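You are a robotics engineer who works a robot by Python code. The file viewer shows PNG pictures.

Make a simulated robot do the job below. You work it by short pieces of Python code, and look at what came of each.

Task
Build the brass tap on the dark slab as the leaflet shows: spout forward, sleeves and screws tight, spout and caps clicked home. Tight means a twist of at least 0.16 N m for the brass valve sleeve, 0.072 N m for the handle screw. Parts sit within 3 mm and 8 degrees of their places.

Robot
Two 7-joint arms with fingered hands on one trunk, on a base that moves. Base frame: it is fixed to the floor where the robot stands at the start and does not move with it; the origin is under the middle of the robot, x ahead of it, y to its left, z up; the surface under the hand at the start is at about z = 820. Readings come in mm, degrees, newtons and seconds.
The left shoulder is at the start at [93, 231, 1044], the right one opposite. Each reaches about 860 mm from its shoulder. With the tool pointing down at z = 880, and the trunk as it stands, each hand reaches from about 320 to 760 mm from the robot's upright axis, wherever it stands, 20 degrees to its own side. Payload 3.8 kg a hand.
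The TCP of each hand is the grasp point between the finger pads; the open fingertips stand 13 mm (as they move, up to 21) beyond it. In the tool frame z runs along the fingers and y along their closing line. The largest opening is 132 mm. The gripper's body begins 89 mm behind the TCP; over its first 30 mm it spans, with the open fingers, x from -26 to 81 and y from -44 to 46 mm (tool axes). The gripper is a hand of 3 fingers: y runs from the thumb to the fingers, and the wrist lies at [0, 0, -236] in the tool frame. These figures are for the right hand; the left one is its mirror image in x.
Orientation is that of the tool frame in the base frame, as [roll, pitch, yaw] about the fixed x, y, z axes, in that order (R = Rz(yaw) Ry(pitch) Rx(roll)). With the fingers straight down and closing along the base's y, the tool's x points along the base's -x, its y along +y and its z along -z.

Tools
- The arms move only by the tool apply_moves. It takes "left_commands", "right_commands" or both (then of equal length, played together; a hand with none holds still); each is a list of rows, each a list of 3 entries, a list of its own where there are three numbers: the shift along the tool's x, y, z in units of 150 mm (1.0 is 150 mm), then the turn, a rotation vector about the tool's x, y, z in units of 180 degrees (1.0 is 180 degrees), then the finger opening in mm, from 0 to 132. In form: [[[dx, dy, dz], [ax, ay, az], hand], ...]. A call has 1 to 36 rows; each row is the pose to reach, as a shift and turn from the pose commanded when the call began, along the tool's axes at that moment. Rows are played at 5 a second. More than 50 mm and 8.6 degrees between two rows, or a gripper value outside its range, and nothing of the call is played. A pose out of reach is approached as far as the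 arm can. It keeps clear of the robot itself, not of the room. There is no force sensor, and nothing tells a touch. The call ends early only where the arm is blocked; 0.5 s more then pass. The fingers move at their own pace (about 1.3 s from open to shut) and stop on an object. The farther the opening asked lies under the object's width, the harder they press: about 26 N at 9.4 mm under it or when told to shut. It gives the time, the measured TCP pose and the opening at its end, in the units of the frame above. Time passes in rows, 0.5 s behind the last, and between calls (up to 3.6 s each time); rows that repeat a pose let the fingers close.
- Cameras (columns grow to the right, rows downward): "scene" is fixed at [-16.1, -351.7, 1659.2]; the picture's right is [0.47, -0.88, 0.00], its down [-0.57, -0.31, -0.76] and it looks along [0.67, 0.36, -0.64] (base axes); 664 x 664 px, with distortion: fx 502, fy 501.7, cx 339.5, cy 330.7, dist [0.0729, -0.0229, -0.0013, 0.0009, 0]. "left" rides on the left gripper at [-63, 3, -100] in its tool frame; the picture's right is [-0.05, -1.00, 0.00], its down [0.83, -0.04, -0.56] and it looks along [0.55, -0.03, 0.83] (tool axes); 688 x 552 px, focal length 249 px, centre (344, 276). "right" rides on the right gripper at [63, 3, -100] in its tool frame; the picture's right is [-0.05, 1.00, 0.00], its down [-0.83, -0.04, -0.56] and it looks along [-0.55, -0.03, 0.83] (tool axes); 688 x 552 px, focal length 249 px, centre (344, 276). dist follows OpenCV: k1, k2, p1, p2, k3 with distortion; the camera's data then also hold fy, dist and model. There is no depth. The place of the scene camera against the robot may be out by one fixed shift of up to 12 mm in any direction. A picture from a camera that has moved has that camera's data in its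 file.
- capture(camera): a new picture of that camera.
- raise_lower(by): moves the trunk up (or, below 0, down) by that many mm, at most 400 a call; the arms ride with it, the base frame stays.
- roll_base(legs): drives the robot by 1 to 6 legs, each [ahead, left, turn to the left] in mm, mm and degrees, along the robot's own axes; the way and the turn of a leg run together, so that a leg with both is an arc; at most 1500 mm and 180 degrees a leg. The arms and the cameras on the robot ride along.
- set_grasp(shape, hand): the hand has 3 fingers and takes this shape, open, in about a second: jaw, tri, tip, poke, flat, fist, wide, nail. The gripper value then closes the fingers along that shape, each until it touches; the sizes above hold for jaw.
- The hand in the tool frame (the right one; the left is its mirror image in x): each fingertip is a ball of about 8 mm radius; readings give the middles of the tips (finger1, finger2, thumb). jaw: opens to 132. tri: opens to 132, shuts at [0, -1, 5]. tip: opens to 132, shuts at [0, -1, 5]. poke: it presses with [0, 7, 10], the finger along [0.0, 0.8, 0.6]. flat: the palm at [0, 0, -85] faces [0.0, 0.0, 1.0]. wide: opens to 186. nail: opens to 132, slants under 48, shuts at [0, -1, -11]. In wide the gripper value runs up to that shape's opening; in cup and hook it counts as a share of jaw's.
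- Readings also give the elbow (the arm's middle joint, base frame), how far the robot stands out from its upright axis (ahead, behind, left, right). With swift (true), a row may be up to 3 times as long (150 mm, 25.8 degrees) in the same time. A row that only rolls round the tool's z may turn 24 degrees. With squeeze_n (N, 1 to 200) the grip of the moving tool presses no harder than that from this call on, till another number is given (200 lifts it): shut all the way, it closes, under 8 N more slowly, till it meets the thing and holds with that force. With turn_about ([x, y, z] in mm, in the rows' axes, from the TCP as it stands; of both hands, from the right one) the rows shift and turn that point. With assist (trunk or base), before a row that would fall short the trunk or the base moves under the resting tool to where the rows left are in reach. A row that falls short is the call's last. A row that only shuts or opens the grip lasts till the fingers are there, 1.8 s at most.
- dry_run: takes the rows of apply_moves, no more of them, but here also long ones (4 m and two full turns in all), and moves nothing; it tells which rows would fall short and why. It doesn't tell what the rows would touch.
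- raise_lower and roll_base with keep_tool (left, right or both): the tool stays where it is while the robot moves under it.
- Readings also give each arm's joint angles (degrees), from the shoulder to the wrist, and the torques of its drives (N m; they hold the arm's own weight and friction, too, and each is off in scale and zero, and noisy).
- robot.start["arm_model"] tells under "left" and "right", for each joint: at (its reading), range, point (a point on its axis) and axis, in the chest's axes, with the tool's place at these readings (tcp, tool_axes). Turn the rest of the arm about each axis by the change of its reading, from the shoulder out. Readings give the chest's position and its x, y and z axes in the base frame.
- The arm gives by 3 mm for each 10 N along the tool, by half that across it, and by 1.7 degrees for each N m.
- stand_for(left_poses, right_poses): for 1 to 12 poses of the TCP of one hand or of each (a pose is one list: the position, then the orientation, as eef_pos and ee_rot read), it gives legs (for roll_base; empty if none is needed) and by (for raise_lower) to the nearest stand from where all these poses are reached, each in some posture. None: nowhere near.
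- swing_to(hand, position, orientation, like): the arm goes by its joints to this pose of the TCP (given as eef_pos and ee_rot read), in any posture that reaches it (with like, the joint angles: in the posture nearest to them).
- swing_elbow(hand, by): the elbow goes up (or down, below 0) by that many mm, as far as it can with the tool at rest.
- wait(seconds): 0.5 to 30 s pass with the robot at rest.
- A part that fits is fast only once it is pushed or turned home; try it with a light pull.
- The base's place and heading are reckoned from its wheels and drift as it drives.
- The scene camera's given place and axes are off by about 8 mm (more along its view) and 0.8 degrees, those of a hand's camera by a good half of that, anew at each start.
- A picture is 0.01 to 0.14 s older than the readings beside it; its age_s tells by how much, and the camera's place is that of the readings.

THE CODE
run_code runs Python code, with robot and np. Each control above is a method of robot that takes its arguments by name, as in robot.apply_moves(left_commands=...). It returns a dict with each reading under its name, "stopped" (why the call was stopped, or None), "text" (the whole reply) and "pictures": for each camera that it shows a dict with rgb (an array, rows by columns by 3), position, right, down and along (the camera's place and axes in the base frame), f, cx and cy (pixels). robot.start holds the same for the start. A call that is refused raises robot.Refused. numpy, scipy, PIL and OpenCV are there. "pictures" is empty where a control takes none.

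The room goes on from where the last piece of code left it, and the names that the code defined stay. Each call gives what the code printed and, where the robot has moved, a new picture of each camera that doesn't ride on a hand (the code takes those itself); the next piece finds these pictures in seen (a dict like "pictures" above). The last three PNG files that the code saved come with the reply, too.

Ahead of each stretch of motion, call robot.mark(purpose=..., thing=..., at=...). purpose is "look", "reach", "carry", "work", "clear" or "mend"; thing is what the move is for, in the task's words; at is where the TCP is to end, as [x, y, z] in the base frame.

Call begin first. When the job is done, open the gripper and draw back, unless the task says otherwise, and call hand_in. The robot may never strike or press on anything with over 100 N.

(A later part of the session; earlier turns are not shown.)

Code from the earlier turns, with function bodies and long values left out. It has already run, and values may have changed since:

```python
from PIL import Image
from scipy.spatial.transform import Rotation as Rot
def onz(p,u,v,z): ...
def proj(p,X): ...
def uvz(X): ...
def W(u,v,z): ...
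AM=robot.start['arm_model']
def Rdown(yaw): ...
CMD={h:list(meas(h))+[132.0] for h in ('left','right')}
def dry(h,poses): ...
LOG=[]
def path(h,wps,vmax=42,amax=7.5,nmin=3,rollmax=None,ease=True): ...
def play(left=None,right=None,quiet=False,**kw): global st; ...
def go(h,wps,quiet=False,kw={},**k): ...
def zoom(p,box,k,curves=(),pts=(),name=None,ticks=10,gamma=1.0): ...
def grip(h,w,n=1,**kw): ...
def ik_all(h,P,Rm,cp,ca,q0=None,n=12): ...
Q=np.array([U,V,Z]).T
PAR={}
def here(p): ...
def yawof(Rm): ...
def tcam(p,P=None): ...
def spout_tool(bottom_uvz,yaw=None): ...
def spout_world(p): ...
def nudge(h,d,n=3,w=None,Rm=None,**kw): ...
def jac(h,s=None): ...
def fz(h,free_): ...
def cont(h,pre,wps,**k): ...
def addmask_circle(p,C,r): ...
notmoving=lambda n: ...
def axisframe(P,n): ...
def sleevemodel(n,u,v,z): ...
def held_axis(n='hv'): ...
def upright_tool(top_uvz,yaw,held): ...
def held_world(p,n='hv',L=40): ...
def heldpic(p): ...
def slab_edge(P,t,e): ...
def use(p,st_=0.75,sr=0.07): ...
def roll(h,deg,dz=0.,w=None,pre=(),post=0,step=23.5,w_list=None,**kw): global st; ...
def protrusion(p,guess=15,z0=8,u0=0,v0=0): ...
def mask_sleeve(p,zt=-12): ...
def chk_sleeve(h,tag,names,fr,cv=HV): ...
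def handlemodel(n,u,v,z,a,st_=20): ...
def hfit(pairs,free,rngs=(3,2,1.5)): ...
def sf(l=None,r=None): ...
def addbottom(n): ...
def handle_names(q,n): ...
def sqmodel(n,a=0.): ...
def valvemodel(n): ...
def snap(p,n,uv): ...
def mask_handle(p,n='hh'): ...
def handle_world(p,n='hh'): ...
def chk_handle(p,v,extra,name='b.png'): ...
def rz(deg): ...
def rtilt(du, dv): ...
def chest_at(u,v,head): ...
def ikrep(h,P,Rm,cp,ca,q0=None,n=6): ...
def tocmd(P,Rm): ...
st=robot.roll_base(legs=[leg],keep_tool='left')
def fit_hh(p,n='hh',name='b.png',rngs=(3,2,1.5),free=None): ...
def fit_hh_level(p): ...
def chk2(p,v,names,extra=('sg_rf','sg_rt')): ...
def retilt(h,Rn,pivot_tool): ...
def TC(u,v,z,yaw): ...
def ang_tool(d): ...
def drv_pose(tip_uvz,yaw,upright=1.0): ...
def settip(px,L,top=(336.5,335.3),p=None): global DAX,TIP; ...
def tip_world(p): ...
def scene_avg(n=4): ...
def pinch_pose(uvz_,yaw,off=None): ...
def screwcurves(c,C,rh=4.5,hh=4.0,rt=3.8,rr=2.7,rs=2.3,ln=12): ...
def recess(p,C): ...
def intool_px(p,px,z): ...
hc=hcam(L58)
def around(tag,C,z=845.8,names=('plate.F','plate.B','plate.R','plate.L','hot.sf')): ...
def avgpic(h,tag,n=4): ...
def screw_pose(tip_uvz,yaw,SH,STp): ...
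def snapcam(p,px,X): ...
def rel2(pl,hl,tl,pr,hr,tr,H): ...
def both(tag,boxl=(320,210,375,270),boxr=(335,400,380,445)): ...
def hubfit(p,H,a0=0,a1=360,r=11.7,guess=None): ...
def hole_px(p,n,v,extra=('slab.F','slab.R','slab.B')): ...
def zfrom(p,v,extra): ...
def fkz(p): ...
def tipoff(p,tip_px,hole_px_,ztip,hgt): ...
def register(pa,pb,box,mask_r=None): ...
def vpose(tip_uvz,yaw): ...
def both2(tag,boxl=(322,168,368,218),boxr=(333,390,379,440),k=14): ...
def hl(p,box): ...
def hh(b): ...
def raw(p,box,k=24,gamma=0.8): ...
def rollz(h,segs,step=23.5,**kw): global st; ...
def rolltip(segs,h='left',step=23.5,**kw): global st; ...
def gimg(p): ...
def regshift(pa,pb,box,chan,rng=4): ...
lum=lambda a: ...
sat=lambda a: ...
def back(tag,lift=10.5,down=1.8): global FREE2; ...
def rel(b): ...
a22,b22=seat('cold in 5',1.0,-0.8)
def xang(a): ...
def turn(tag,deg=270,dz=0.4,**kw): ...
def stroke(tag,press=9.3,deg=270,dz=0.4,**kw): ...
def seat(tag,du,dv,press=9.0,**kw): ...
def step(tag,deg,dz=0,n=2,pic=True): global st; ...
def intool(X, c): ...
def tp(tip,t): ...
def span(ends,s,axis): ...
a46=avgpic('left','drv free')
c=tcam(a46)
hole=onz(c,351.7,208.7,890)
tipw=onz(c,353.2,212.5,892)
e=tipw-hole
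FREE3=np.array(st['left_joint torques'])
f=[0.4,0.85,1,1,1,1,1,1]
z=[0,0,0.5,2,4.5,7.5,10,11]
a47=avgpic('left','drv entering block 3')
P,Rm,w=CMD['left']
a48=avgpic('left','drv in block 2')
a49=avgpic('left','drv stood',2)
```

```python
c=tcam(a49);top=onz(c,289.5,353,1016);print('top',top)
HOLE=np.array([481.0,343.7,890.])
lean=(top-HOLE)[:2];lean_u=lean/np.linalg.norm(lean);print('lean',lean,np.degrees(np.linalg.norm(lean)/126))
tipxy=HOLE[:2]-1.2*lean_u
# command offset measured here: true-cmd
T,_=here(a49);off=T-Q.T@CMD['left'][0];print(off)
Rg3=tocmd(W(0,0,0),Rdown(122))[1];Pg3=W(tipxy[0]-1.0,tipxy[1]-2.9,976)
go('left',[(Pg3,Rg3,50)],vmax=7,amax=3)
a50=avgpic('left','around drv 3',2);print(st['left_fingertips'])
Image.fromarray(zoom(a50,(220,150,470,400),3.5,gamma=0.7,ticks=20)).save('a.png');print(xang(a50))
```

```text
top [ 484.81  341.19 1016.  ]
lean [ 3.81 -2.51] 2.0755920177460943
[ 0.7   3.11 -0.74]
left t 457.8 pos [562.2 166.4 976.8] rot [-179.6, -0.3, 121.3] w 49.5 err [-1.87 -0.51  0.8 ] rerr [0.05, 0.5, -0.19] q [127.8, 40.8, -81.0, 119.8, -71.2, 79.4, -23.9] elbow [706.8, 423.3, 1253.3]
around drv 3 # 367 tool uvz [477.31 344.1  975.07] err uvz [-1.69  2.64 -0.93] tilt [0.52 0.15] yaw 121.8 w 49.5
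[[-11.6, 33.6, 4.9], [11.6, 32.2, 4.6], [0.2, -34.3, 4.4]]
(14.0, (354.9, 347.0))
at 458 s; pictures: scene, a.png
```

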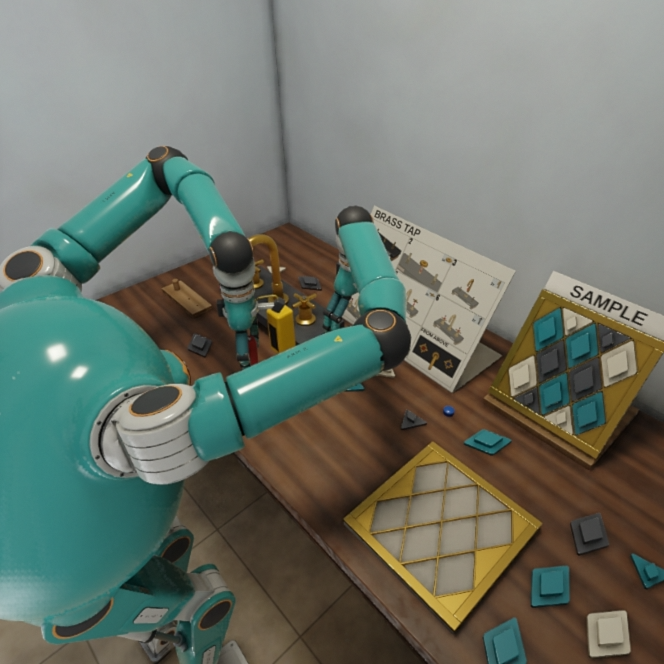

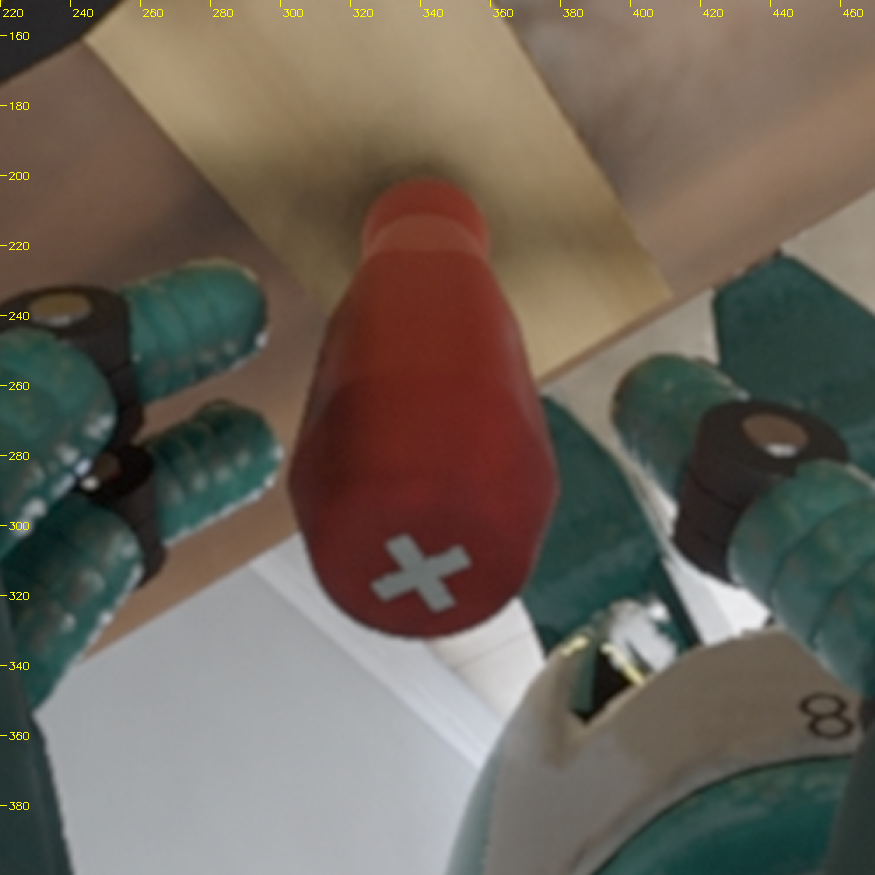

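```python
top=onz(hc,340.2,313.7,-41);print('top',top)
# flange: compare with the well-aligned earlier grip (a22: tip on the axis)
for a,px,z in ((a22,(344.2,225.0),46),(a50,(342.0,219.0),52)): print(onz(hc,*px,z))
T,Rm=here(a50);Rt=Q.T@Rm
print('hole in tool',Rt.T@(HOLE-T),'tip guess in tool',Rt.T@(np.r_[tipxy,827]-T))
Image.fromarray(np.hstack([zoom(a,(315,190,375,250),8,gamma=0.7,ticks=10) for a in (a22,a50)])).save('a.png')
```

```text
top [ -6.57   2.43 -41.  ]
[-4.15  0.67 46.  ]
[-5.83  2.22 52.  ]
hole in tool [-3.58  2.68 85.03] tip guess in tool [ -2.73   3.05 148.04]
at 458 s; pictures: a.png
```

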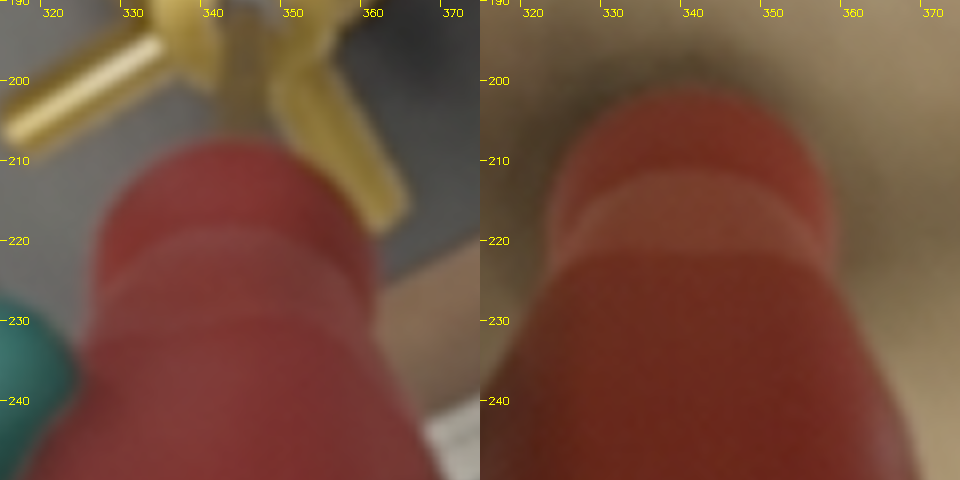

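```python
nudge('left',(2.2,1.5,0),n=4,w=40)
grip('left',0,squeeze_n=200)
print(st['left_fingertips'])
a51=avgpic('left','drv gripped 3',2)
DRV_GRIP3=(CMD['left'][0].copy(),CMD['left'][1].copy())
robot.mark(purpose='carry',thing='red screwdriver',at=[float(x) for x in DRV_GRIP3[0]+W(0,0,85)])
go('left',[(DRV_GRIP3[0]+W(0,0,85),DRV_GRIP3[1],0)],vmax=24)
a52=avgpic('left','drv out 3',4);print(st['left_fingertips'],xang(a51),xang(a52))
i1=zoom(a51,(270,150,420,370),4,gamma=0.7,ticks=20);i2=zoom(a52,(270,150,420,370),4,gamma=0.7,ticks=20)
Image.fromarray(np.hstack([i1,i2])).save('a.png')
Image.fromarray(zoom(a52,(320,165,370,225),14,gamma=0.7,ticks=5)).save('b.png');print(proj(hc,np.array([0,0,149.])))
```

```text
left t 459.3 pos [566.1 168.1 975.5] rot [-179.6, -0.3, 121.3] w 40.9 err [-0.54  0.49 -0.5 ] rerr [0.05, 0.5, -0.19] q [127.5, 41.2, -81.2, 119.7, -71.5, 79.5, -24.4] elbow [711.7, 427.3, 1252.9]
left t 460.8 pos [566.  168.2 975.5] rot [-179.6, -0.3, 121.3] w 21.9 err [-0.64  0.59 -0.5 ] rerr [0.05, 0.5, -0.19] q [127.5, 41.1, -81.2, 119.8, -71.5, 79.5, -24.4] elbow [711.7, 427.3, 1252.9]
[[-12.1, 18.9, 4.9], [12.2, 10.1, 4.5], [-0.6, -21.8, 2.8]]
drv gripped 3 # 368 tool uvz [481.82 345.17 973.53] err uvz [ 0.62  2.21 -2.47] tilt [0.45 0.26] yaw 121.74 w 21.9
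left t 462.0 pos [ 566.9  166.1 1058.8] rot [-179.6, -0.3, 121.3] w 19.7 err [ 0.26 -1.51 -2.2 ] rerr [0.05, 0.5, -0.19] q [134.5, 43.8, -75.0, 113.8, -60.8, 87.1, -29.0] elbow [696.0, 438.8, 1296.3]
drv out 3 # 369 tool uvz [ 483.55  345.46 1058.31] err uvz [ 2.35  2.5  -2.69] tilt [0.5  0.21] yaw 121.76 w 19.7
[[-12.2, 17.6, 4.7], [12.3, 9.6, 3.8], [0.6, -20.0, 2.9]] (28.2, (354.1, 350.2)) (-28.9, (333.2, 342.6))
[[344.39 189.17]]
at 462 s; pictures: scene, a.png, b.png
```

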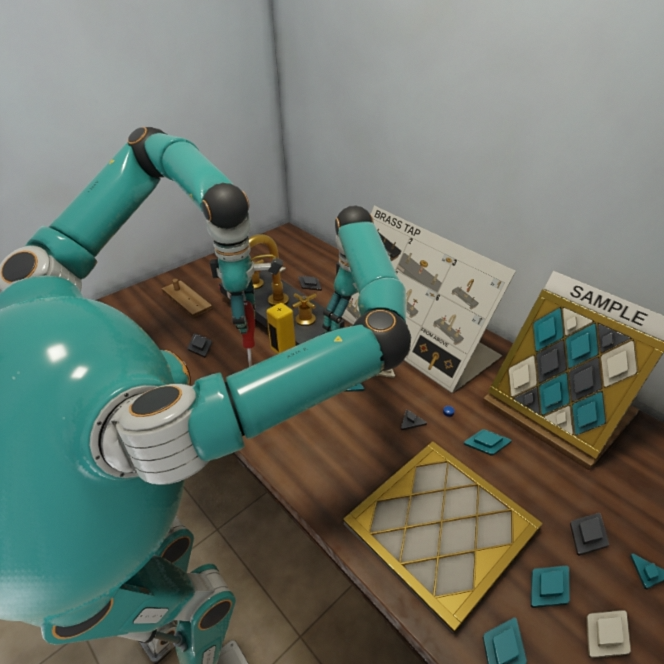

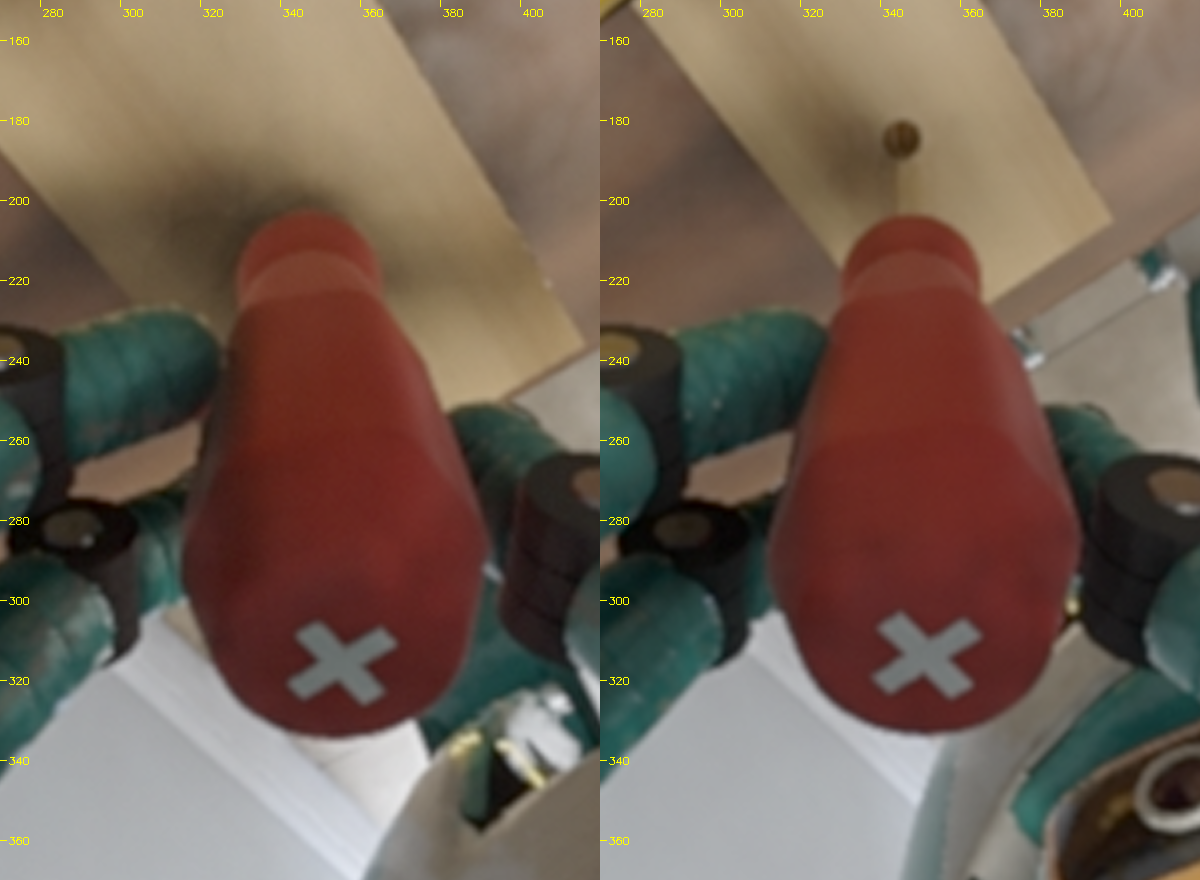

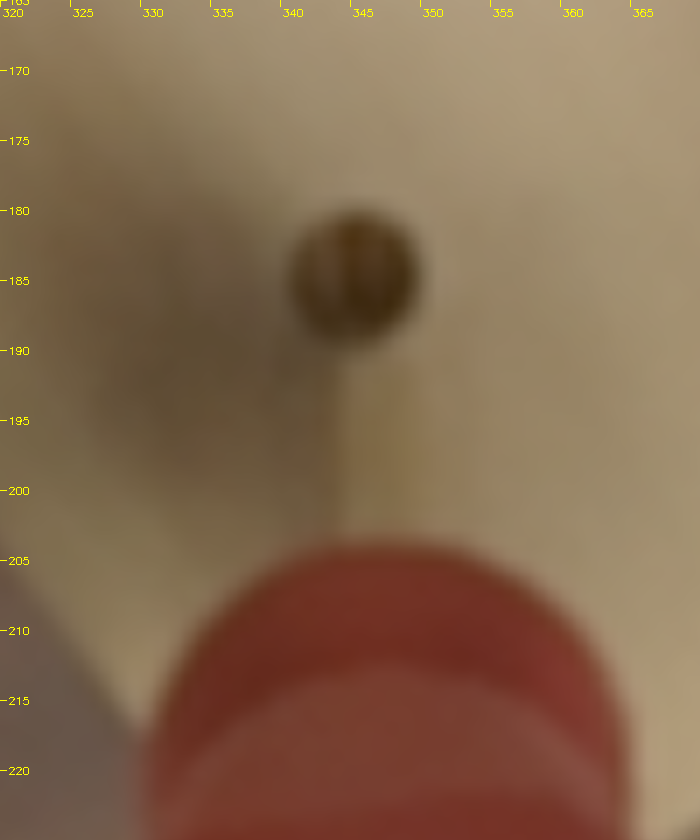

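```python
TIP=onz(hc,347.0,191.8,147.5);DAX=onz(hc,351.5,313.7,-41.5)-TIP;DAX/=np.linalg.norm(DAX)
tw,tl=tip_world(a52);hole=onz(tcam(a52),345.3,184.8,890);e=tw-hole;print(TIP,tw,tl,hole,e)
robot.mark(purpose='mend',thing='red screwdriver, centre the grip',at=[float(x) for x in DRV_GRIP3[0]])
FREE3=np.array(st['left_joint torques'])
nudge('left',(-0.7*e[0],-0.7*e[1],-18),n=6)
a53=avgpic('left','drv at hole 3',4)
Image.fromarray(zoom(a53,(320,165,370,225),14,gamma=0.7,ticks=5)).save('b.png');print(tip_world(a53))
```

```text
[  2.03  -2.73 147.5 ] [478.97 344.08 910.84] [ 2.91 -1.27] [481.08 344.28 890.  ] [-2.11 -0.2  20.84]
left t 463.7 pos [ 567.9  166.7 1040.7] rot [-179.6, -0.3, 121.3] w 19.7 err [-0.18 -0.57 -2.3 ] rerr [0.05, 0.5, -0.19] q [132.9, 43.4, -76.1, 115.2, -63.0, 85.6, -28.2] elbow [697.2, 434.5, 1285.3]
drv at hole 3 # 370 tool uvz [ 484.32  346.52 1041.11] err uvz [ 1.65  3.41 -1.89] tilt [0.38 0.2 ] yaw 121.78 w 19.7
(array([480.05, 345.17, 893.64]), array([ 2.79, -1.29]))
at 464 s; pictures: scene, b.png
```

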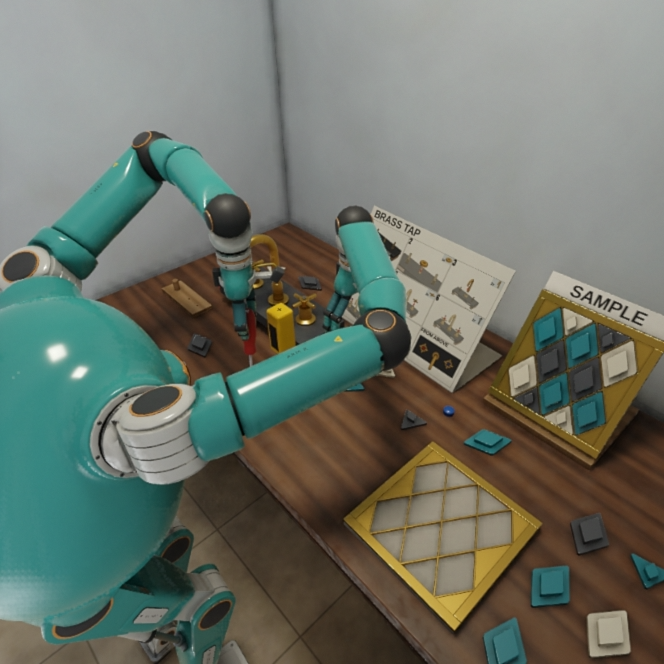

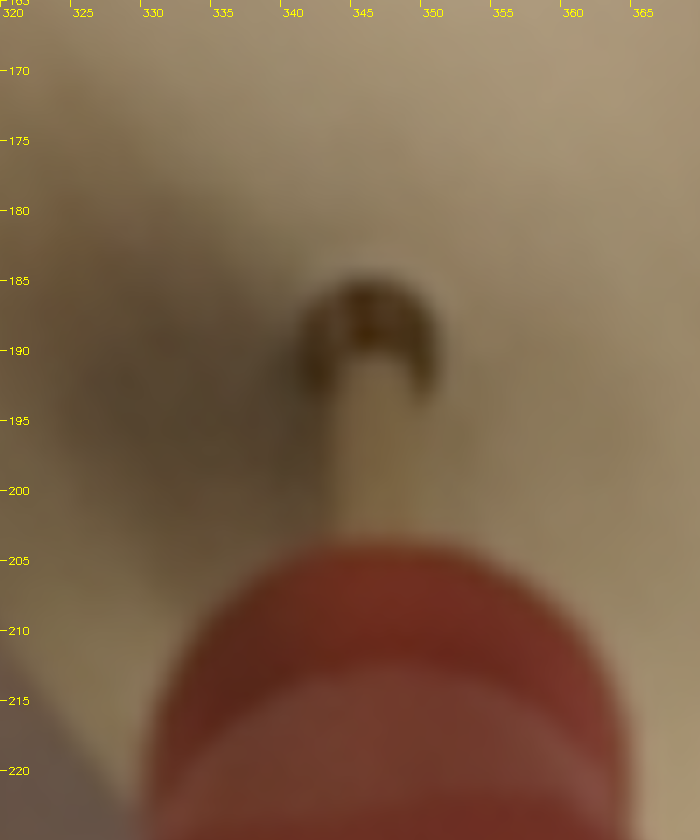

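```python
P,Rm,w=CMD['left']
go('left',[(P+W(0.4,-0.4,-14),Rm,0),(DRV_GRIP3[0],Rm,0)],vmax=9)
f_=fz('left',FREE3);print('fz',f_,st['left_fingertips'])
if abs(f_)<3.5 and st['left_eef_pos'][2]<978.5:
    grip('left',42)
a54=avgpic('left','drv stood 3',3)
Image.fromarray(zoom(a54,(260,180,430,350),5,gamma=0.7,ticks=10)).save('a.png')
```

```text
left t 465.7 pos [566.  169.3 973.7] rot [-179.6, -0.3, 121.2] w 19.9 err [-0.64  1.69 -2.3 ] rerr [0.05, 0.5, -0.29] q [128.5, 41.6, -81.5, 120.1, -71.0, 79.2, -24.5] elbow [710.3, 427.9, 1256.5]
fz -1.0381011789578 [[-11.1, 16.7, 4.6], [13.2, 9.1, 4.0], [0.6, -20.0, 2.9]]
left t 466.9 pos [566.2 169.3 973.6] rot [-179.6, -0.3, 121.3] w 43.6 err [-0.44  1.69 -2.4 ] rerr [0.05, 0.5, -0.19] q [128.4, 41.6, -81.5, 120.1, -71.0, 79.2, -24.5] elbow [710.3, 427.9, 1256.5]
drv stood 3 # 371 tool uvz [480.96 346.56 973.56] err uvz [-0.24  3.6  -2.44] tilt [0.41 0.16] yaw 121.81 w 43.6
at 467 s; pictures: scene, a.png
```

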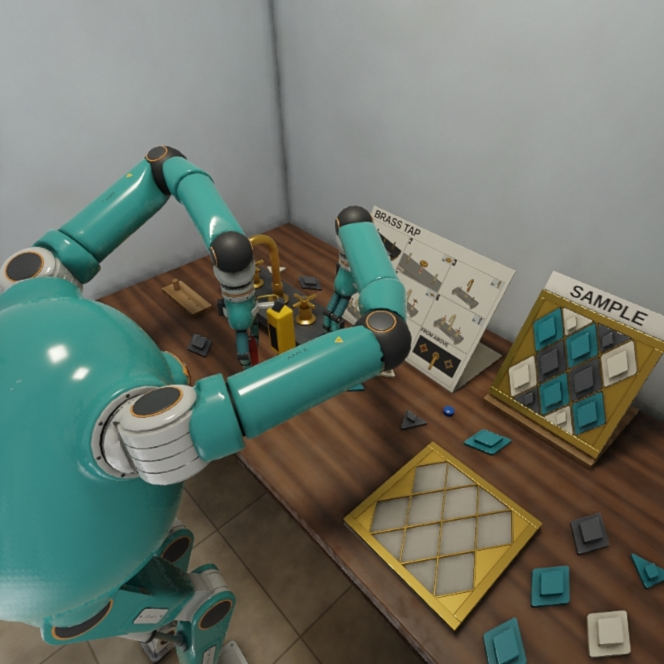

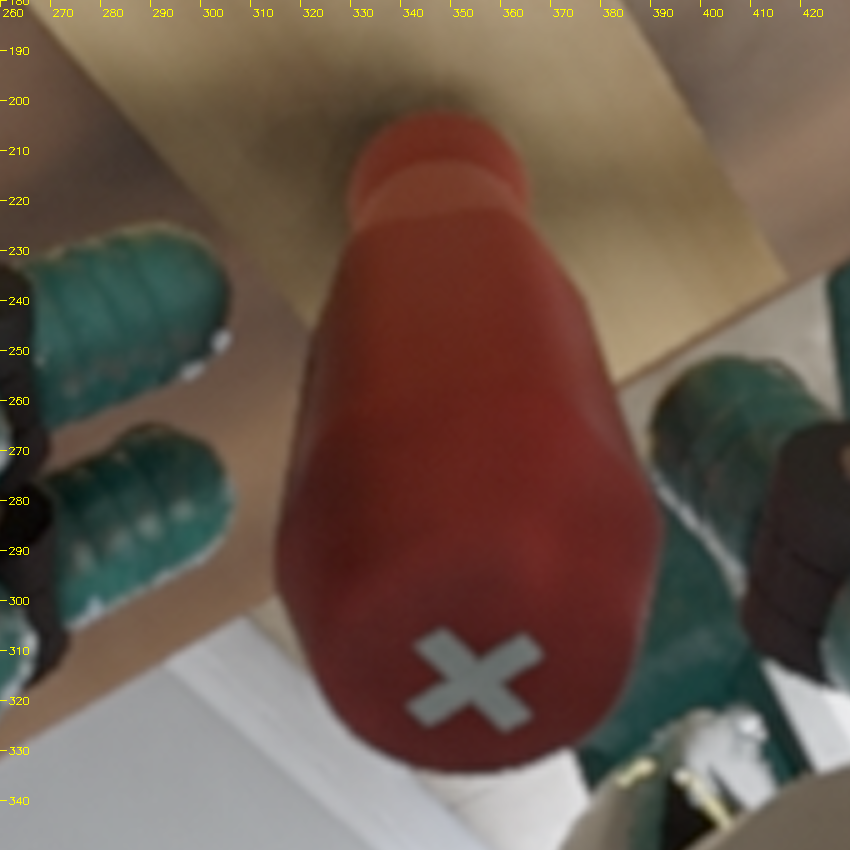

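```python
P,Rm,w=CMD['left']
zn=np.array([5.1,1.9,147.]);zn/=np.linalg.norm(zn)
Rn=Rm@Rot.from_rotvec(np.cross([0,0,1],zn)).as_matrix()
Pn=P+Rm@np.array([-4.6,-3.5,-2.0])
go('left',[(Pn,Rn,40)],nmin=6)
a55=avgpic('left','around drv 4',3)
Image.fromarray(np.hstack([zoom(a,(280,180,410,360),4.5,gamma=0.7,ticks=10) for a in (a55,a22)])).save('a.png')
```

```text
left t 468.6 pos [565.5 161.4 977.1] rot [179.3, -2.2, 121.2] w 41.0 err [-0.56 -0.46 -0.9 ] rerr [0.16, 0.15, -0.31] q [129.1, 39.0, -81.6, 116.7, -69.3, 81.3, -25.4] elbow [705.6, 412.3, 1255.7]
around drv 4 # 372 tool uvz [482.45 339.58 975.13] err uvz [-0.07  2.25 -2.87] tilt [ 1.21 -1.97] yaw 121.68 w 41.0
at 469 s; pictures: scene, a.png
```

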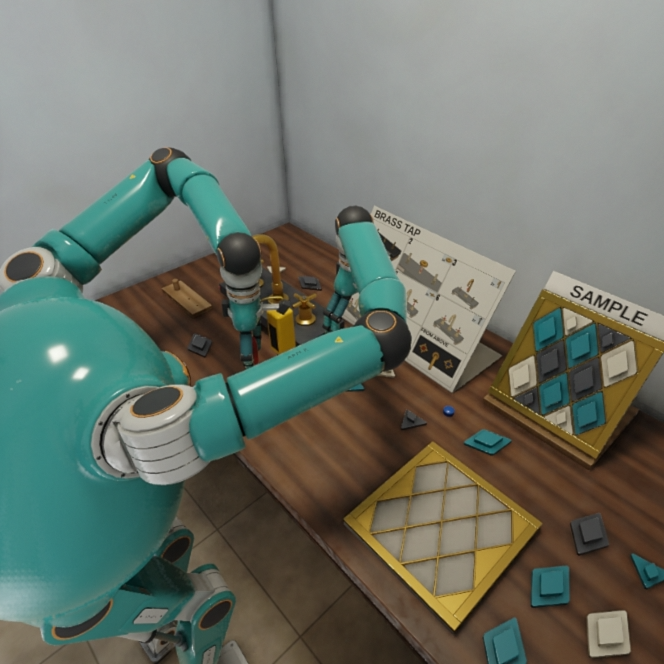

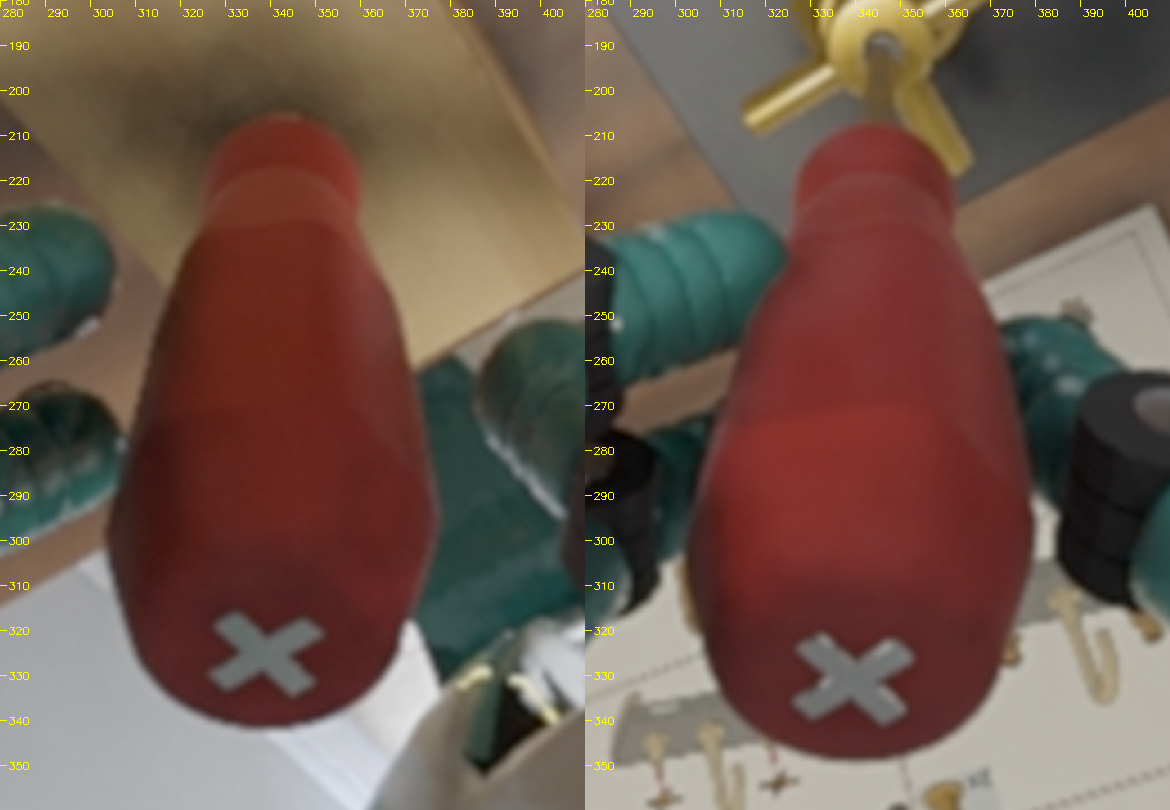

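```python
grip('left',0,squeeze_n=200)
print(st['left_fingertips'])
DRV_GRIP4=(CMD['left'][0].copy(),CMD['left'][1].copy())
P,Rm,w=CMD['left']
robot.mark(purpose='carry',thing='red screwdriver to the hot handle screw',at=[float(x) for x in P+W(1,-1.5,82)])
go('left',[(P+W(1,-1.5,82),Rm,0)],vmax=24)
a56=avgpic('left','drv out 4',4);print(st['left_fingertips'])
Image.fromarray(zoom(a56,(270,150,420,370),4,gamma=0.7,ticks=20)).save('a.png')
Image.fromarray(zoom(a56,(320,165,370,225),14,gamma=0.7,ticks=5)).save('b.png')
```

```text
left t 469.9 pos [565.7 161.4 976.9] rot [179.3, -2.2, 121.2] w 20.0 err [-0.36 -0.46 -1.1 ] rerr [0.16, 0.15, -0.31] q [129.1, 39.0, -81.6, 116.8, -69.3, 81.2, -25.4] elbow [705.6, 412.3, 1255.7]
[[-12.3, 17.8, 4.4], [11.6, 17.7, 5.8], [0.0, -18.2, 4.3]]
left t 471.1 pos [ 565.4  163.1 1057.6] rot [179.3, -2.1, 121.4] w 20.1 err [-1.12  2.98 -2.4 ] rerr [0.08, 0.09, -0.11] q [135.7, 41.7, -75.6, 111.4, -59.7, 88.9, -29.3] elbow [693.0, 427.2, 1292.8]
drv out 4 # 373 tool uvz [ 483.5   341.18 1056.32] err uvz [-0.02  5.34 -3.68] tilt [ 1.35 -1.78] yaw 121.7 w 20.1
[[-12.2, 18.4, 6.2], [11.6, 17.7, 5.8], [-0.3, -16.6, 2.5]]
at 471 s; pictures: scene, a.png, b.png
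```

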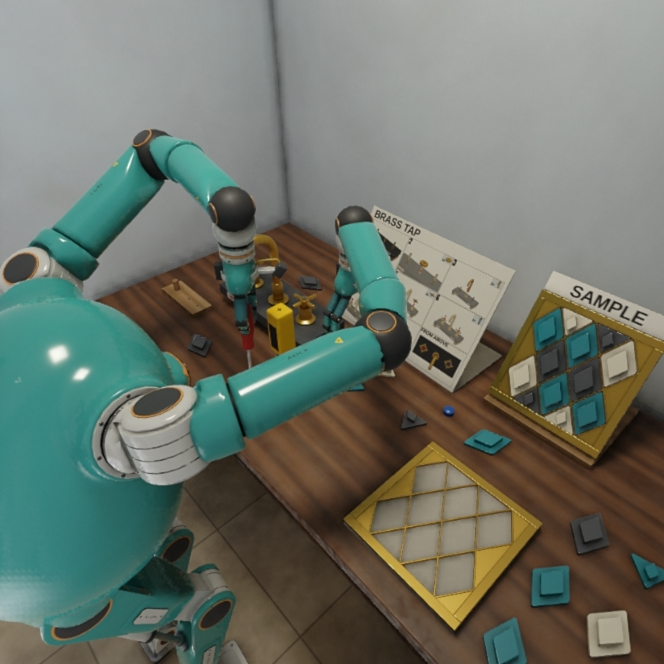

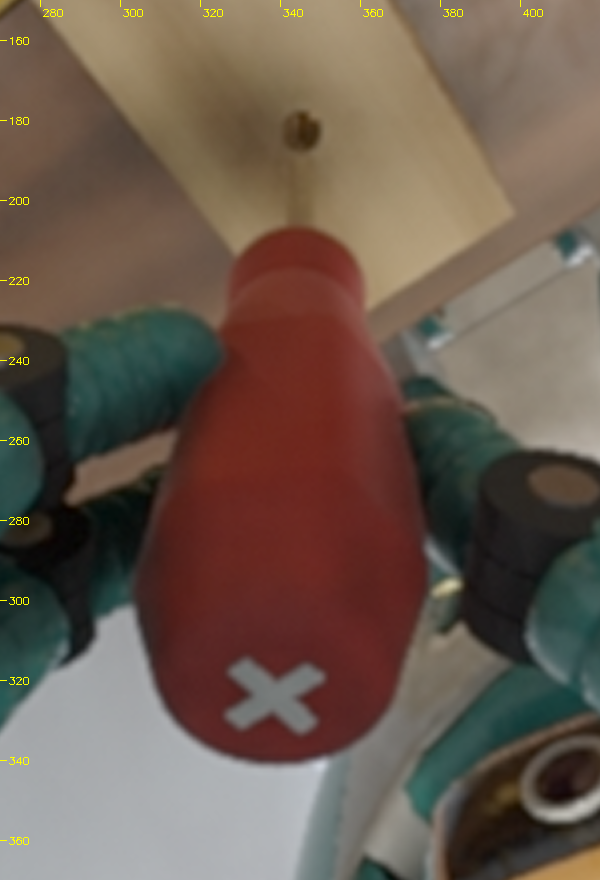

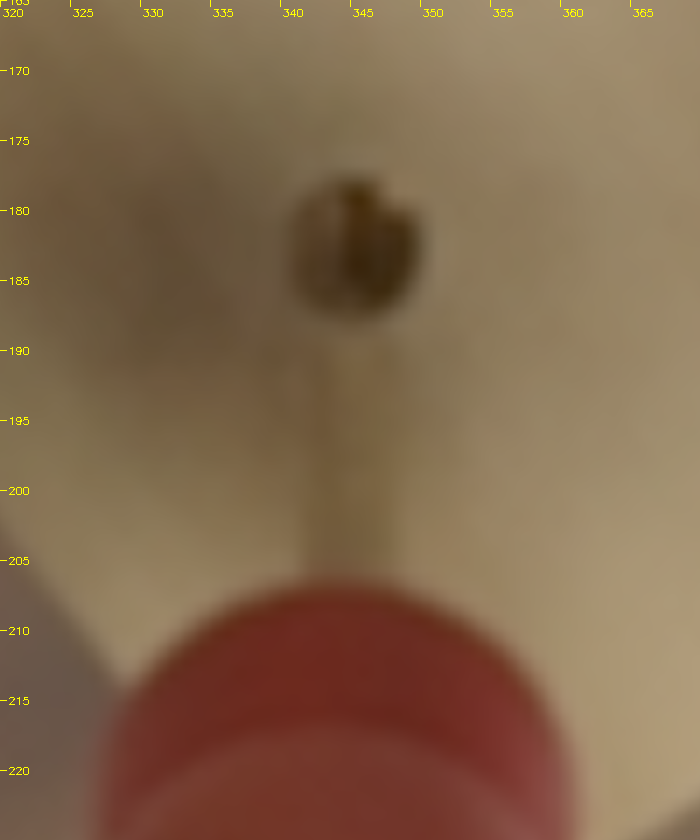

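```python
TIP=onz(hc,345.0,191.0,148.3);DAX=onz(hc,338.7,323.6,-41)-TIP;DAX/=np.linalg.norm(DAX);print(TIP,DAX)
print([k for k in PAR if not k.startswith('n')][:200])
c=tcam(LOG[138])
# rotated crop coordinates -> raw pixels
for x,y in ((243,100),(90,100)):
    X,Y=687-(130+x),551-y;print(onz(c,X,Y,821))
c=tcam(LOG[121])
for x,y in ((1033-688,708-552),(890-688,722-552)):
    print(onz(c,687-x,551-y,821))
print('blue cap',onz(c,687-(1068-688),551-(724-552),828),onz(tcam(LOG[138]),687-(130+281),551-115,828))
```

```text
[  1.57  -0.7  148.3 ] [-0.02  0.02 -1.  ]
['m_left0', 'm_left1', 'm_left2', 'm_left3', 'm_left4', 'm_left5', 'm_right0', 'm_right1', 'm_right2', 'm_right3', 'm_right4', 'm_right5', 'rv', 'S0_0', 'S0_1', 'S0_2', 'S1_0', 'S1_1', 'S1_2', 'slab_u', 'slab_v', 'slab_z', 'slab_a', 'slab_lu', 'slab_lv', 'block_u', 'block_v', 'block_z', 'block_a', 'block_lu', 'block_lv', 'ring_u', 'ring_v', 'ring_z', 'ring_r0', 'mid_u', 'mid_v', 'mid_z', 'mid_r0', 'cold_u', 'cold_v', 'cold_z', 'cold_r0', 'sl1_u', 'sl1_v', 'sl1_z', 'sl1_r0', 'sl1_r1', 'edge_u', 'edge_a', 'edge_z', 'ring_r1', 'hot_u', 'hot_v', 'hot_z', 'hot_r0', 'sc1_u', 'sc1_v', 'sc1_z', 'sc1_r0', 'rp_u', 'rp_v', 'rp_z', 'rp_r0', 'spg_R', 'spg_H', 'spg_r', 'spg_rc', 'sp_u', 'sp_v', 'sp_z', 'sp_a', 'sp_tu', 'sp_tv', 'plate_u', 'plate_v', 'plate_z', 'plate_a', 'plate_lu', 'plate_lv', 'sc2_u', 'sc2_v', 'sc2_z', 'sc2_r0', 'hs_u', 'hs_v', 'hs_z', 'hs_a', 'hs_tu', 'hs_tv', 'sg_rh', 'sg_rt', 'sg_rf', 'sg_d', 'hv_u', 'hv_v', 'hv_z', 'hv_tu', 'hv_tv', 'hg_r', 'hg_rh', 'hg_rs', 'hg_d', 'hg_L', 'hg_H', 'ha_u', 'ha_v', 'ha_z', 'ha_a', 'ha_tu', 'ha_tv', 'hg_rb', 'hh_u', 'hh_v', 'hh_z', 'hh_a', 'hh_tu', 'hh_tv', 'sq_w', 'cold_a', 'hot_a', 'sq_p', 'sq_rh', 'hb_u', 'hb_v', 'hb_z', 'hb_a', 'hb_tu', 'hb_tv', 'SB_0', 'SB_1', 'SB_2',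 'SC_0', 'SC_1', 'SC_2', 'hc_u', 'hc_v', 'hc_z', 'hc_a', 'hc_tu', 'hc_tv']
[827.28  70.   821.  ]
[844.45 245.48 821.  ]
[831.41  70.35 821.  ]
[845.32 254.9  821.  ]
blue cap [777.32  39.86 828.  ] [773.28  40.37 828.  ]
at 471 s; pictures: none, as the robot has not moved
```

```python
SCH=np.array([714.6,669.8,953.8])
wps=[(*TC(478,410,1085,150),0),(*TC(490,540,1110,200),0),(*TC(570,645,1122,255),0),(*vpose(SCH+[-25,2,20],308),0),(*vpose(SCH+[0,0,8],322),0)]
pl=path('left',wps,vmax=40,amax=8.2)
PR,RR,_=CMD['right']
pr=path('right',[(PR+W(76,0,0),RR,44)],vmax=7)
print(len(pl),len(pr));print(dry('left',pl)[:400]);print(dry('right',pr)[:300])
for P,Rm,w in pl[::2]: print(np.round(Q.T@P),np.round(Q.T@(P+Rm@TIP)),round(yawof(Rm)))
print(ikrep('left',pl[-1][0],pl[-1][1],np.array(st['chest position']),st['chest axes']))
```

```text
26 11
left hand would fall short: row 23, 24, 25, 26 (row 23: joint 6, 7 at its end (1 is at the shoulder); short by 5.0 mm and 94.0 degrees; another posture of the arm reaches the last pose; with assist the robot looks for a place from which the rows are in reach)
left fingertips at the last pose, as now bent (base frame): [[870.0, 388.0, 1102.0], [890.0, 374.0, 1102.0], [901.0, 409.0, 1104.0]]
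every row is in reach
right fingertips at the last pose, as now bent (base frame): [[776.0, 13.0, 963.0], [784.0, 35.0, 962.0], [894.0, -16.0, 963.0]]
[ 482.  345. 1064.] [478. 349. 915.] 125
[ 478.  382. 1078.] [475. 384. 929.] 140
[ 476.  424. 1089.] [474. 424. 941.] 156
[ 477.  469. 1099.] [476. 468. 950.] 172
[ 483.  512. 1106.] [482. 511. 958.] 189
[ 494.  549. 1112.] [494. 547. 963.] 205
[ 514.  586. 1117.] [513. 584. 968.] 221
[ 539.  620. 1120.] [539. 618. 972.] 238
[ 570.  641. 1122.] [571. 639. 974.] 254
[ 606.  651. 1122.] [607. 650. 974.] 270
[ 644.  660. 1122.] [646. 659. 974.] 287
[ 680.  666. 1122.] [682. 666. 974.] 303
[ 707.  666. 1114.] [709. 666. 966.] 318
[]
at 471 s; pictures: scene
```

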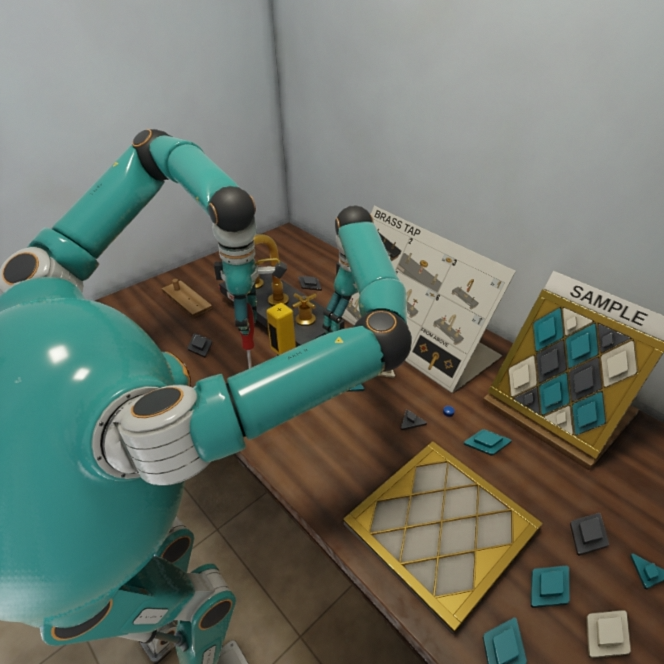

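```python
def rows_for(h,poses):
    P0,Rr0,_=CMD[h];rows=[];prev=np.zeros(3)
    for P,Rm,w in poses:
        d=Rr0.T@(np.array(P,float)-P0)/150
        a=Rot.from_matrix(Rr0.T@Rm).as_rotvec()/np.pi
        n=np.linalg.norm(a)
        if n>1e-6:
            b=a*(1-2/n)
            if np.linalg.norm(b-prev)<np.linalg.norm(a-prev): a=b
        prev=a
        rows.append([[float(x) for x in d],[float(x) for x in a],float(w)])
    return rows
print(AM['left']['range'])
print(dry('left',pl)[:500])
cp=np.array(st['chest position'])
for dzc in (0,25,50):
  for z in (1100,1110,1122):
    P,Rm=TC(713,669,z,322);o=ik_all('left',P,Rm,cp+[0,0,dzc],st['chest axes'],[120,70,-90,70,-65,100,100],6)
    print(dzc,z,[(np.round(q).astype(int).tolist(),np.round(uvz(e)).astype(int).tolist()) for q,e in o[:3]])
```

```text
[[-66.0, 170.0], [-23.0, 147.0], [-147.0, 147.0], [2.0, 144.0], [-164.0, 164.0], [-115.0, 115.0], [-172.0, 172.0]]
every row is in reach
left fingertips at the last pose, as now bent (base frame): [[870.0, 388.0, 1102.0], [890.0, 374.0, 1102.0], [901.0, 409.0, 1104.0]]
0 1100 [([127, 73, -85, 76, -70, 103, 103], [456, 795, 1260]), ([138, 73, -103, 76, -63, 96, 100], [445, 787, 1290]), ([128, 74, -86, 76, -70, 103, 103], [456, 795, 1261])]
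0 1110 [([128, 73, -84, 75, -71, 104, 103], [457, 793, 1263]), ([138, 73, -101, 75, -64, 98, 100], [446, 786, 1290]), ([129, 73, -86, 75, -70, 104, 103], [456, 792, 1265])]
0 1122 [([129, 72, -83, 73, -71, 106, 102], [458, 789, 1266]), ([138, 72, -100, 73, -64, 100, 100], [447, 782, 1293]), ([130, 72, -86, 73, -70, 105, 102], [457, 788, 1270])]
25 1100 [([127, 75, -88, 79, -70, 99, 104], [454, 801, 1280]), ([136, 74, -103, 79, -64, 93, 101], [446, 793, 1306]), ([126, 75, -87, 79, -70, 99, 104], [455, 801, 1278])]
25 1110 [([127, 74, -87, 78, -70, 101, 104], [455, 799, 1282]), ([137, 74, -103, 78, -63, 94, 101], [445, 791, 1310]), ([127, 74, -86, 78, -70, 101, 104], [455, 799, 1281])]
25 1122 [([128, 74, -86, 76, -70, 102, 103], [456, 796, 1285]), ([138, 73, -103, 76, -63, 96, 100], [445, 788, 1314]), ([128, 74, -86, 76, -70, 102, 103], [455, 796, 1286])]
50 1100 [([124, 75, -88, 82, -71, 96, 105], [454, 806, 1297]), ([129, 75, -96, 82, -68, 93, 103], [450, 802, 1310]), ([123, 75, -86, 82, -72, 97, 105], [455, 807, 1292])]
50 1110 [([125, 75, -88, 81, -70, 97, 104], [454, 804, 1300]), ([133, 75, -101, 81, -65, 92, 102], [447, 797, 1323]), ([124, 75, -86, 81, -71, 98, 105], [455, 805, 1296])]
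50 1122 [([126, 75, -88, 79, -70, 99, 104], [454, 801, 1304]), ([135, 74, -101, 79, -65, 94, 102], [447, 795, 1327]), ([125, 75, -86, 79, -71, 99, 104], [455, 802, 1301])]
at 471 s; pictures: scene
```

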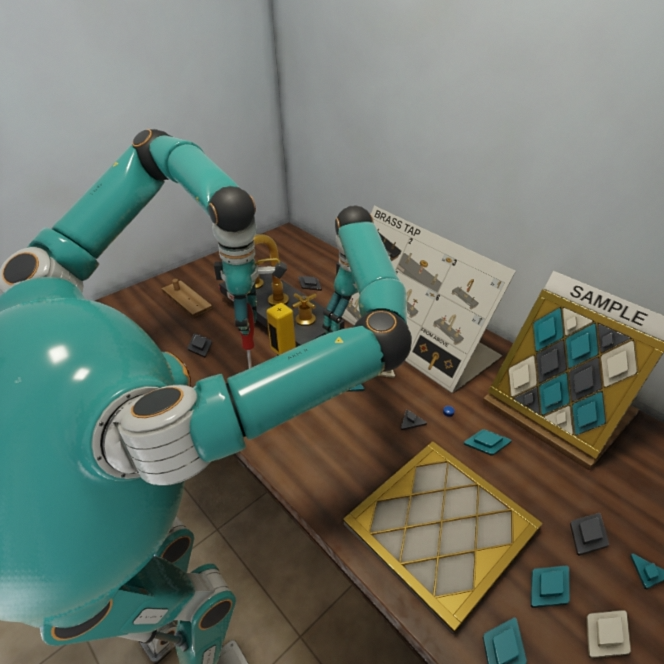

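```python
wps=[(*TC(478,410,1085,158),0),(*TC(490,540,1110,222),0),(*TC(570,645,1122,292),0),(*vpose(SCH+[-25,2,20],360),0),(*vpose(SCH+[0,0,8],376),0)]
pl=path('left',wps,vmax=40,amax=8.2)
t=dry('left',pl);print(len(pl),t[:200])
if t.startswith('every row'):
    robot.mark(purpose='carry',thing='red screwdriver to the hot handle screw',at=[float(x) for x in pl[-1][0]])
    play(left=pl,right=pr)
    FREE2=np.array(st['left_joint torques'])
    h1=avgpic('left','drv over hot');g1=avgpic('right','drv over hot',6)
    px=proj(tcam(g1),SCH)[0];print(px,tip_world(h1))
    BOXR=(int(px[0])-16,int(px[1])-16,int(px[0])+16,int(px[1])+19)
    Image.fromarray(np.hstack([zoom(h1,(322,168,368,218),14,gamma=0.7,ticks=5),zoom(g1,BOXR,20,gamma=0.7,ticks=5)])).save('a.png')
    Image.fromarray(np.rot90(np.clip(gimg(g1),0,255).astype(np.uint8),2)).save('b.png')
```

```text
32 every row is in reach
left fingertips at the last pose, as now bent (base frame): [[885.0, 372.0, 1102.0], [907.0, 381.0, 1102.0], [887.0, 410.0, 1104.0]]
left t 477.9 pos [ 892.8  394.  1106.5] rot [-179.7, 0.2, 15.4] w 20.0 err [ 1.43 -0.39 -3.6 ] rerr [0.24, 0.27, -0.1] q [141.2, 71.3, -108.7, 74.3, -59.9, 95.0, 152.4] elbow [674.1, 593.1, 1306.9]
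right t 477.9 pos [835.5   4.1 966.8] rot [179.9, 0.0, -109.5] w 43.4 err [-0.89 -0.63 -1.2 ] rerr [0.03, 0.09, 0.0] q [112.2, 32.4, -69.0, 49.8, 90.1, -97.3, -138.8] elbow [550.6, -76.1, 1166.0]
drv over hot # 374 tool uvz [ 715.02  668.14 1106.42] err uvz [ 0.61  5.03 -3.68] tilt [ 0.33 -0.16] yaw 15.82 w 20.0
drv over hot # 375 tool uvz [791.32 281.43 967.47] err uvz [ 2.03  4.66 -0.53] tilt [ 0.01 -0.07] yaw 250.91 w 43.4
[415.28 504.54] (array([715.05, 670.02, 958.12]), array([ 0.1 , -1.59]))
at 478 s; pictures: scene, a.png, b.png
```

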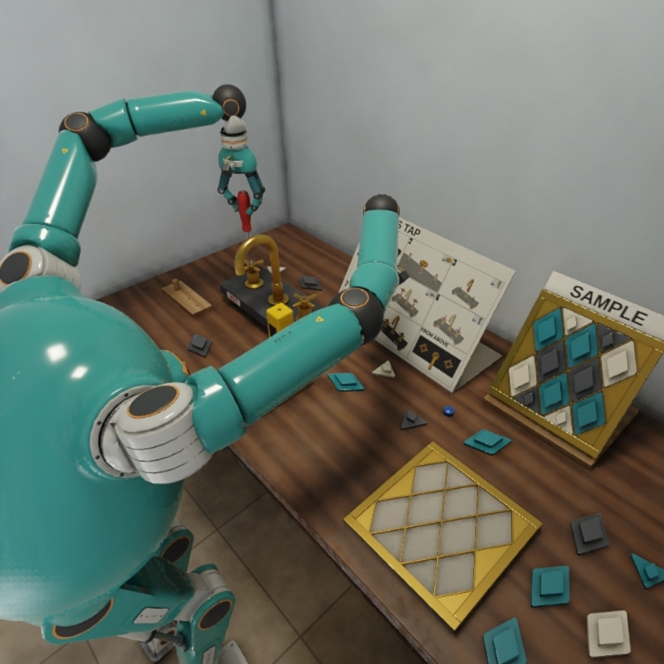

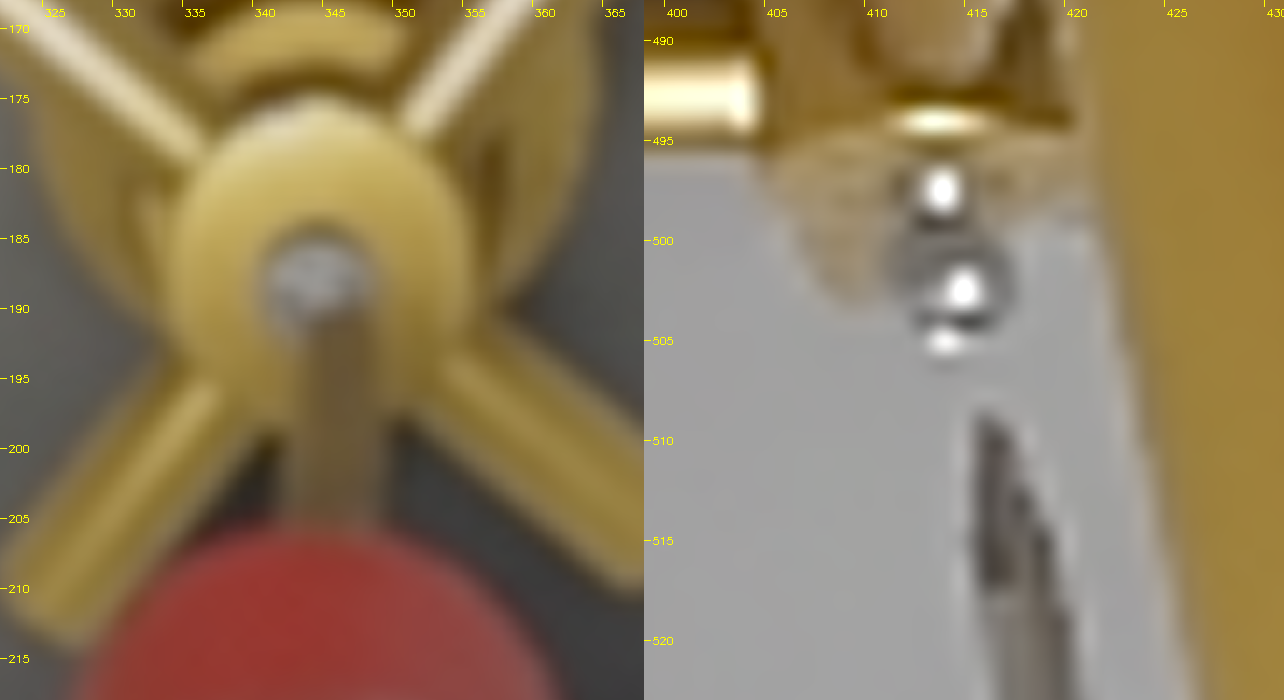

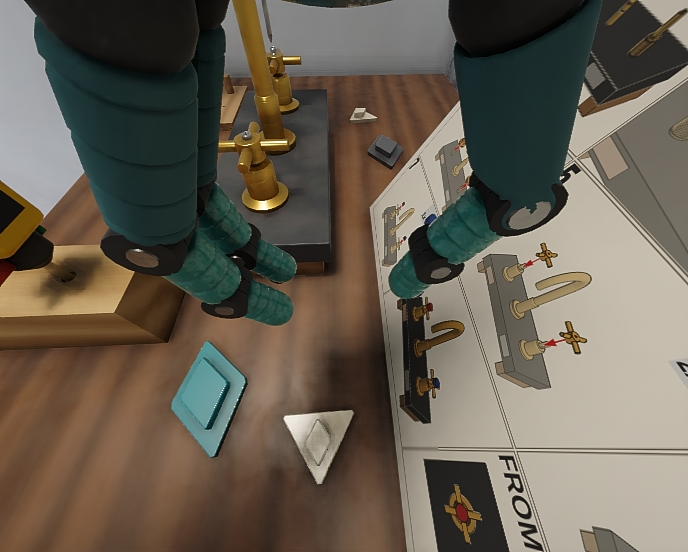

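```python
X,cl,cr=rel2(h1,(344.5,188.2),(346.3,190.5),g1,(414.6,503.8),(416.2,508.5),SCH)
e=X-SCH
def bh(tag):
    a=avgpic('left',tag);b=avgpic('right',tag,5)
    Image.fromarray(np.hstack([zoom(a,(322,168,368,218),14,gamma=0.7,ticks=5),zoom(b,BOXR,20,gamma=0.7,ticks=5)])).save('a.png');print(st['left_fingertips'],st['left_joint torques']);return a,b
robot.mark(purpose='work',thing='hot handle screw',at=[float(x) for x in CMD['left'][0]+W(-e[0],-e[1],-12)])
nudge('left',(-0.8*e[0],-0.8*e[1],-(e[2]-1.5)),n=6)
h2,g2=bh('at hot 1')
```

```text
shifts [0.5  1.11 0.28] [-0.74  0.06  0.76] tip-hole [-0.78  1.92  4.52] miss [0.6, 0.6]
left t 479.4 pos [ 891.9  391.2 1103.7] rot [-179.9, 0.2, 15.2] w 20.1 err [ 0.44 -1.53 -3.38] rerr [0.04, 0.22, -0.3] q [140.9, 71.4, -108.7, 75.0, -59.9, 94.4, 152.7] elbow [671.9, 591.5, 1304.7]
at hot 1 # 376 tool uvz [ 713.92  664.07 1104.46] err uvz [-1.1   2.5  -2.62] tilt [0.4 0. ] yaw 15.77 w 20.1
at hot 1 # 377 tool uvz [791.39 281.47 967.28] err uvz [ 2.11  4.69 -0.72] tilt [ 0.03 -0.07] yaw 250.91 w 43.4
[[-12.1, 17.7, 4.3], [11.6, 17.7, 5.8], [-0.3, -16.6, 2.5]] [10.17, -0.77, 4.97, -2.28, 0.01, 0.0, 0.05]
at 479 s; pictures: scene, a.png
```

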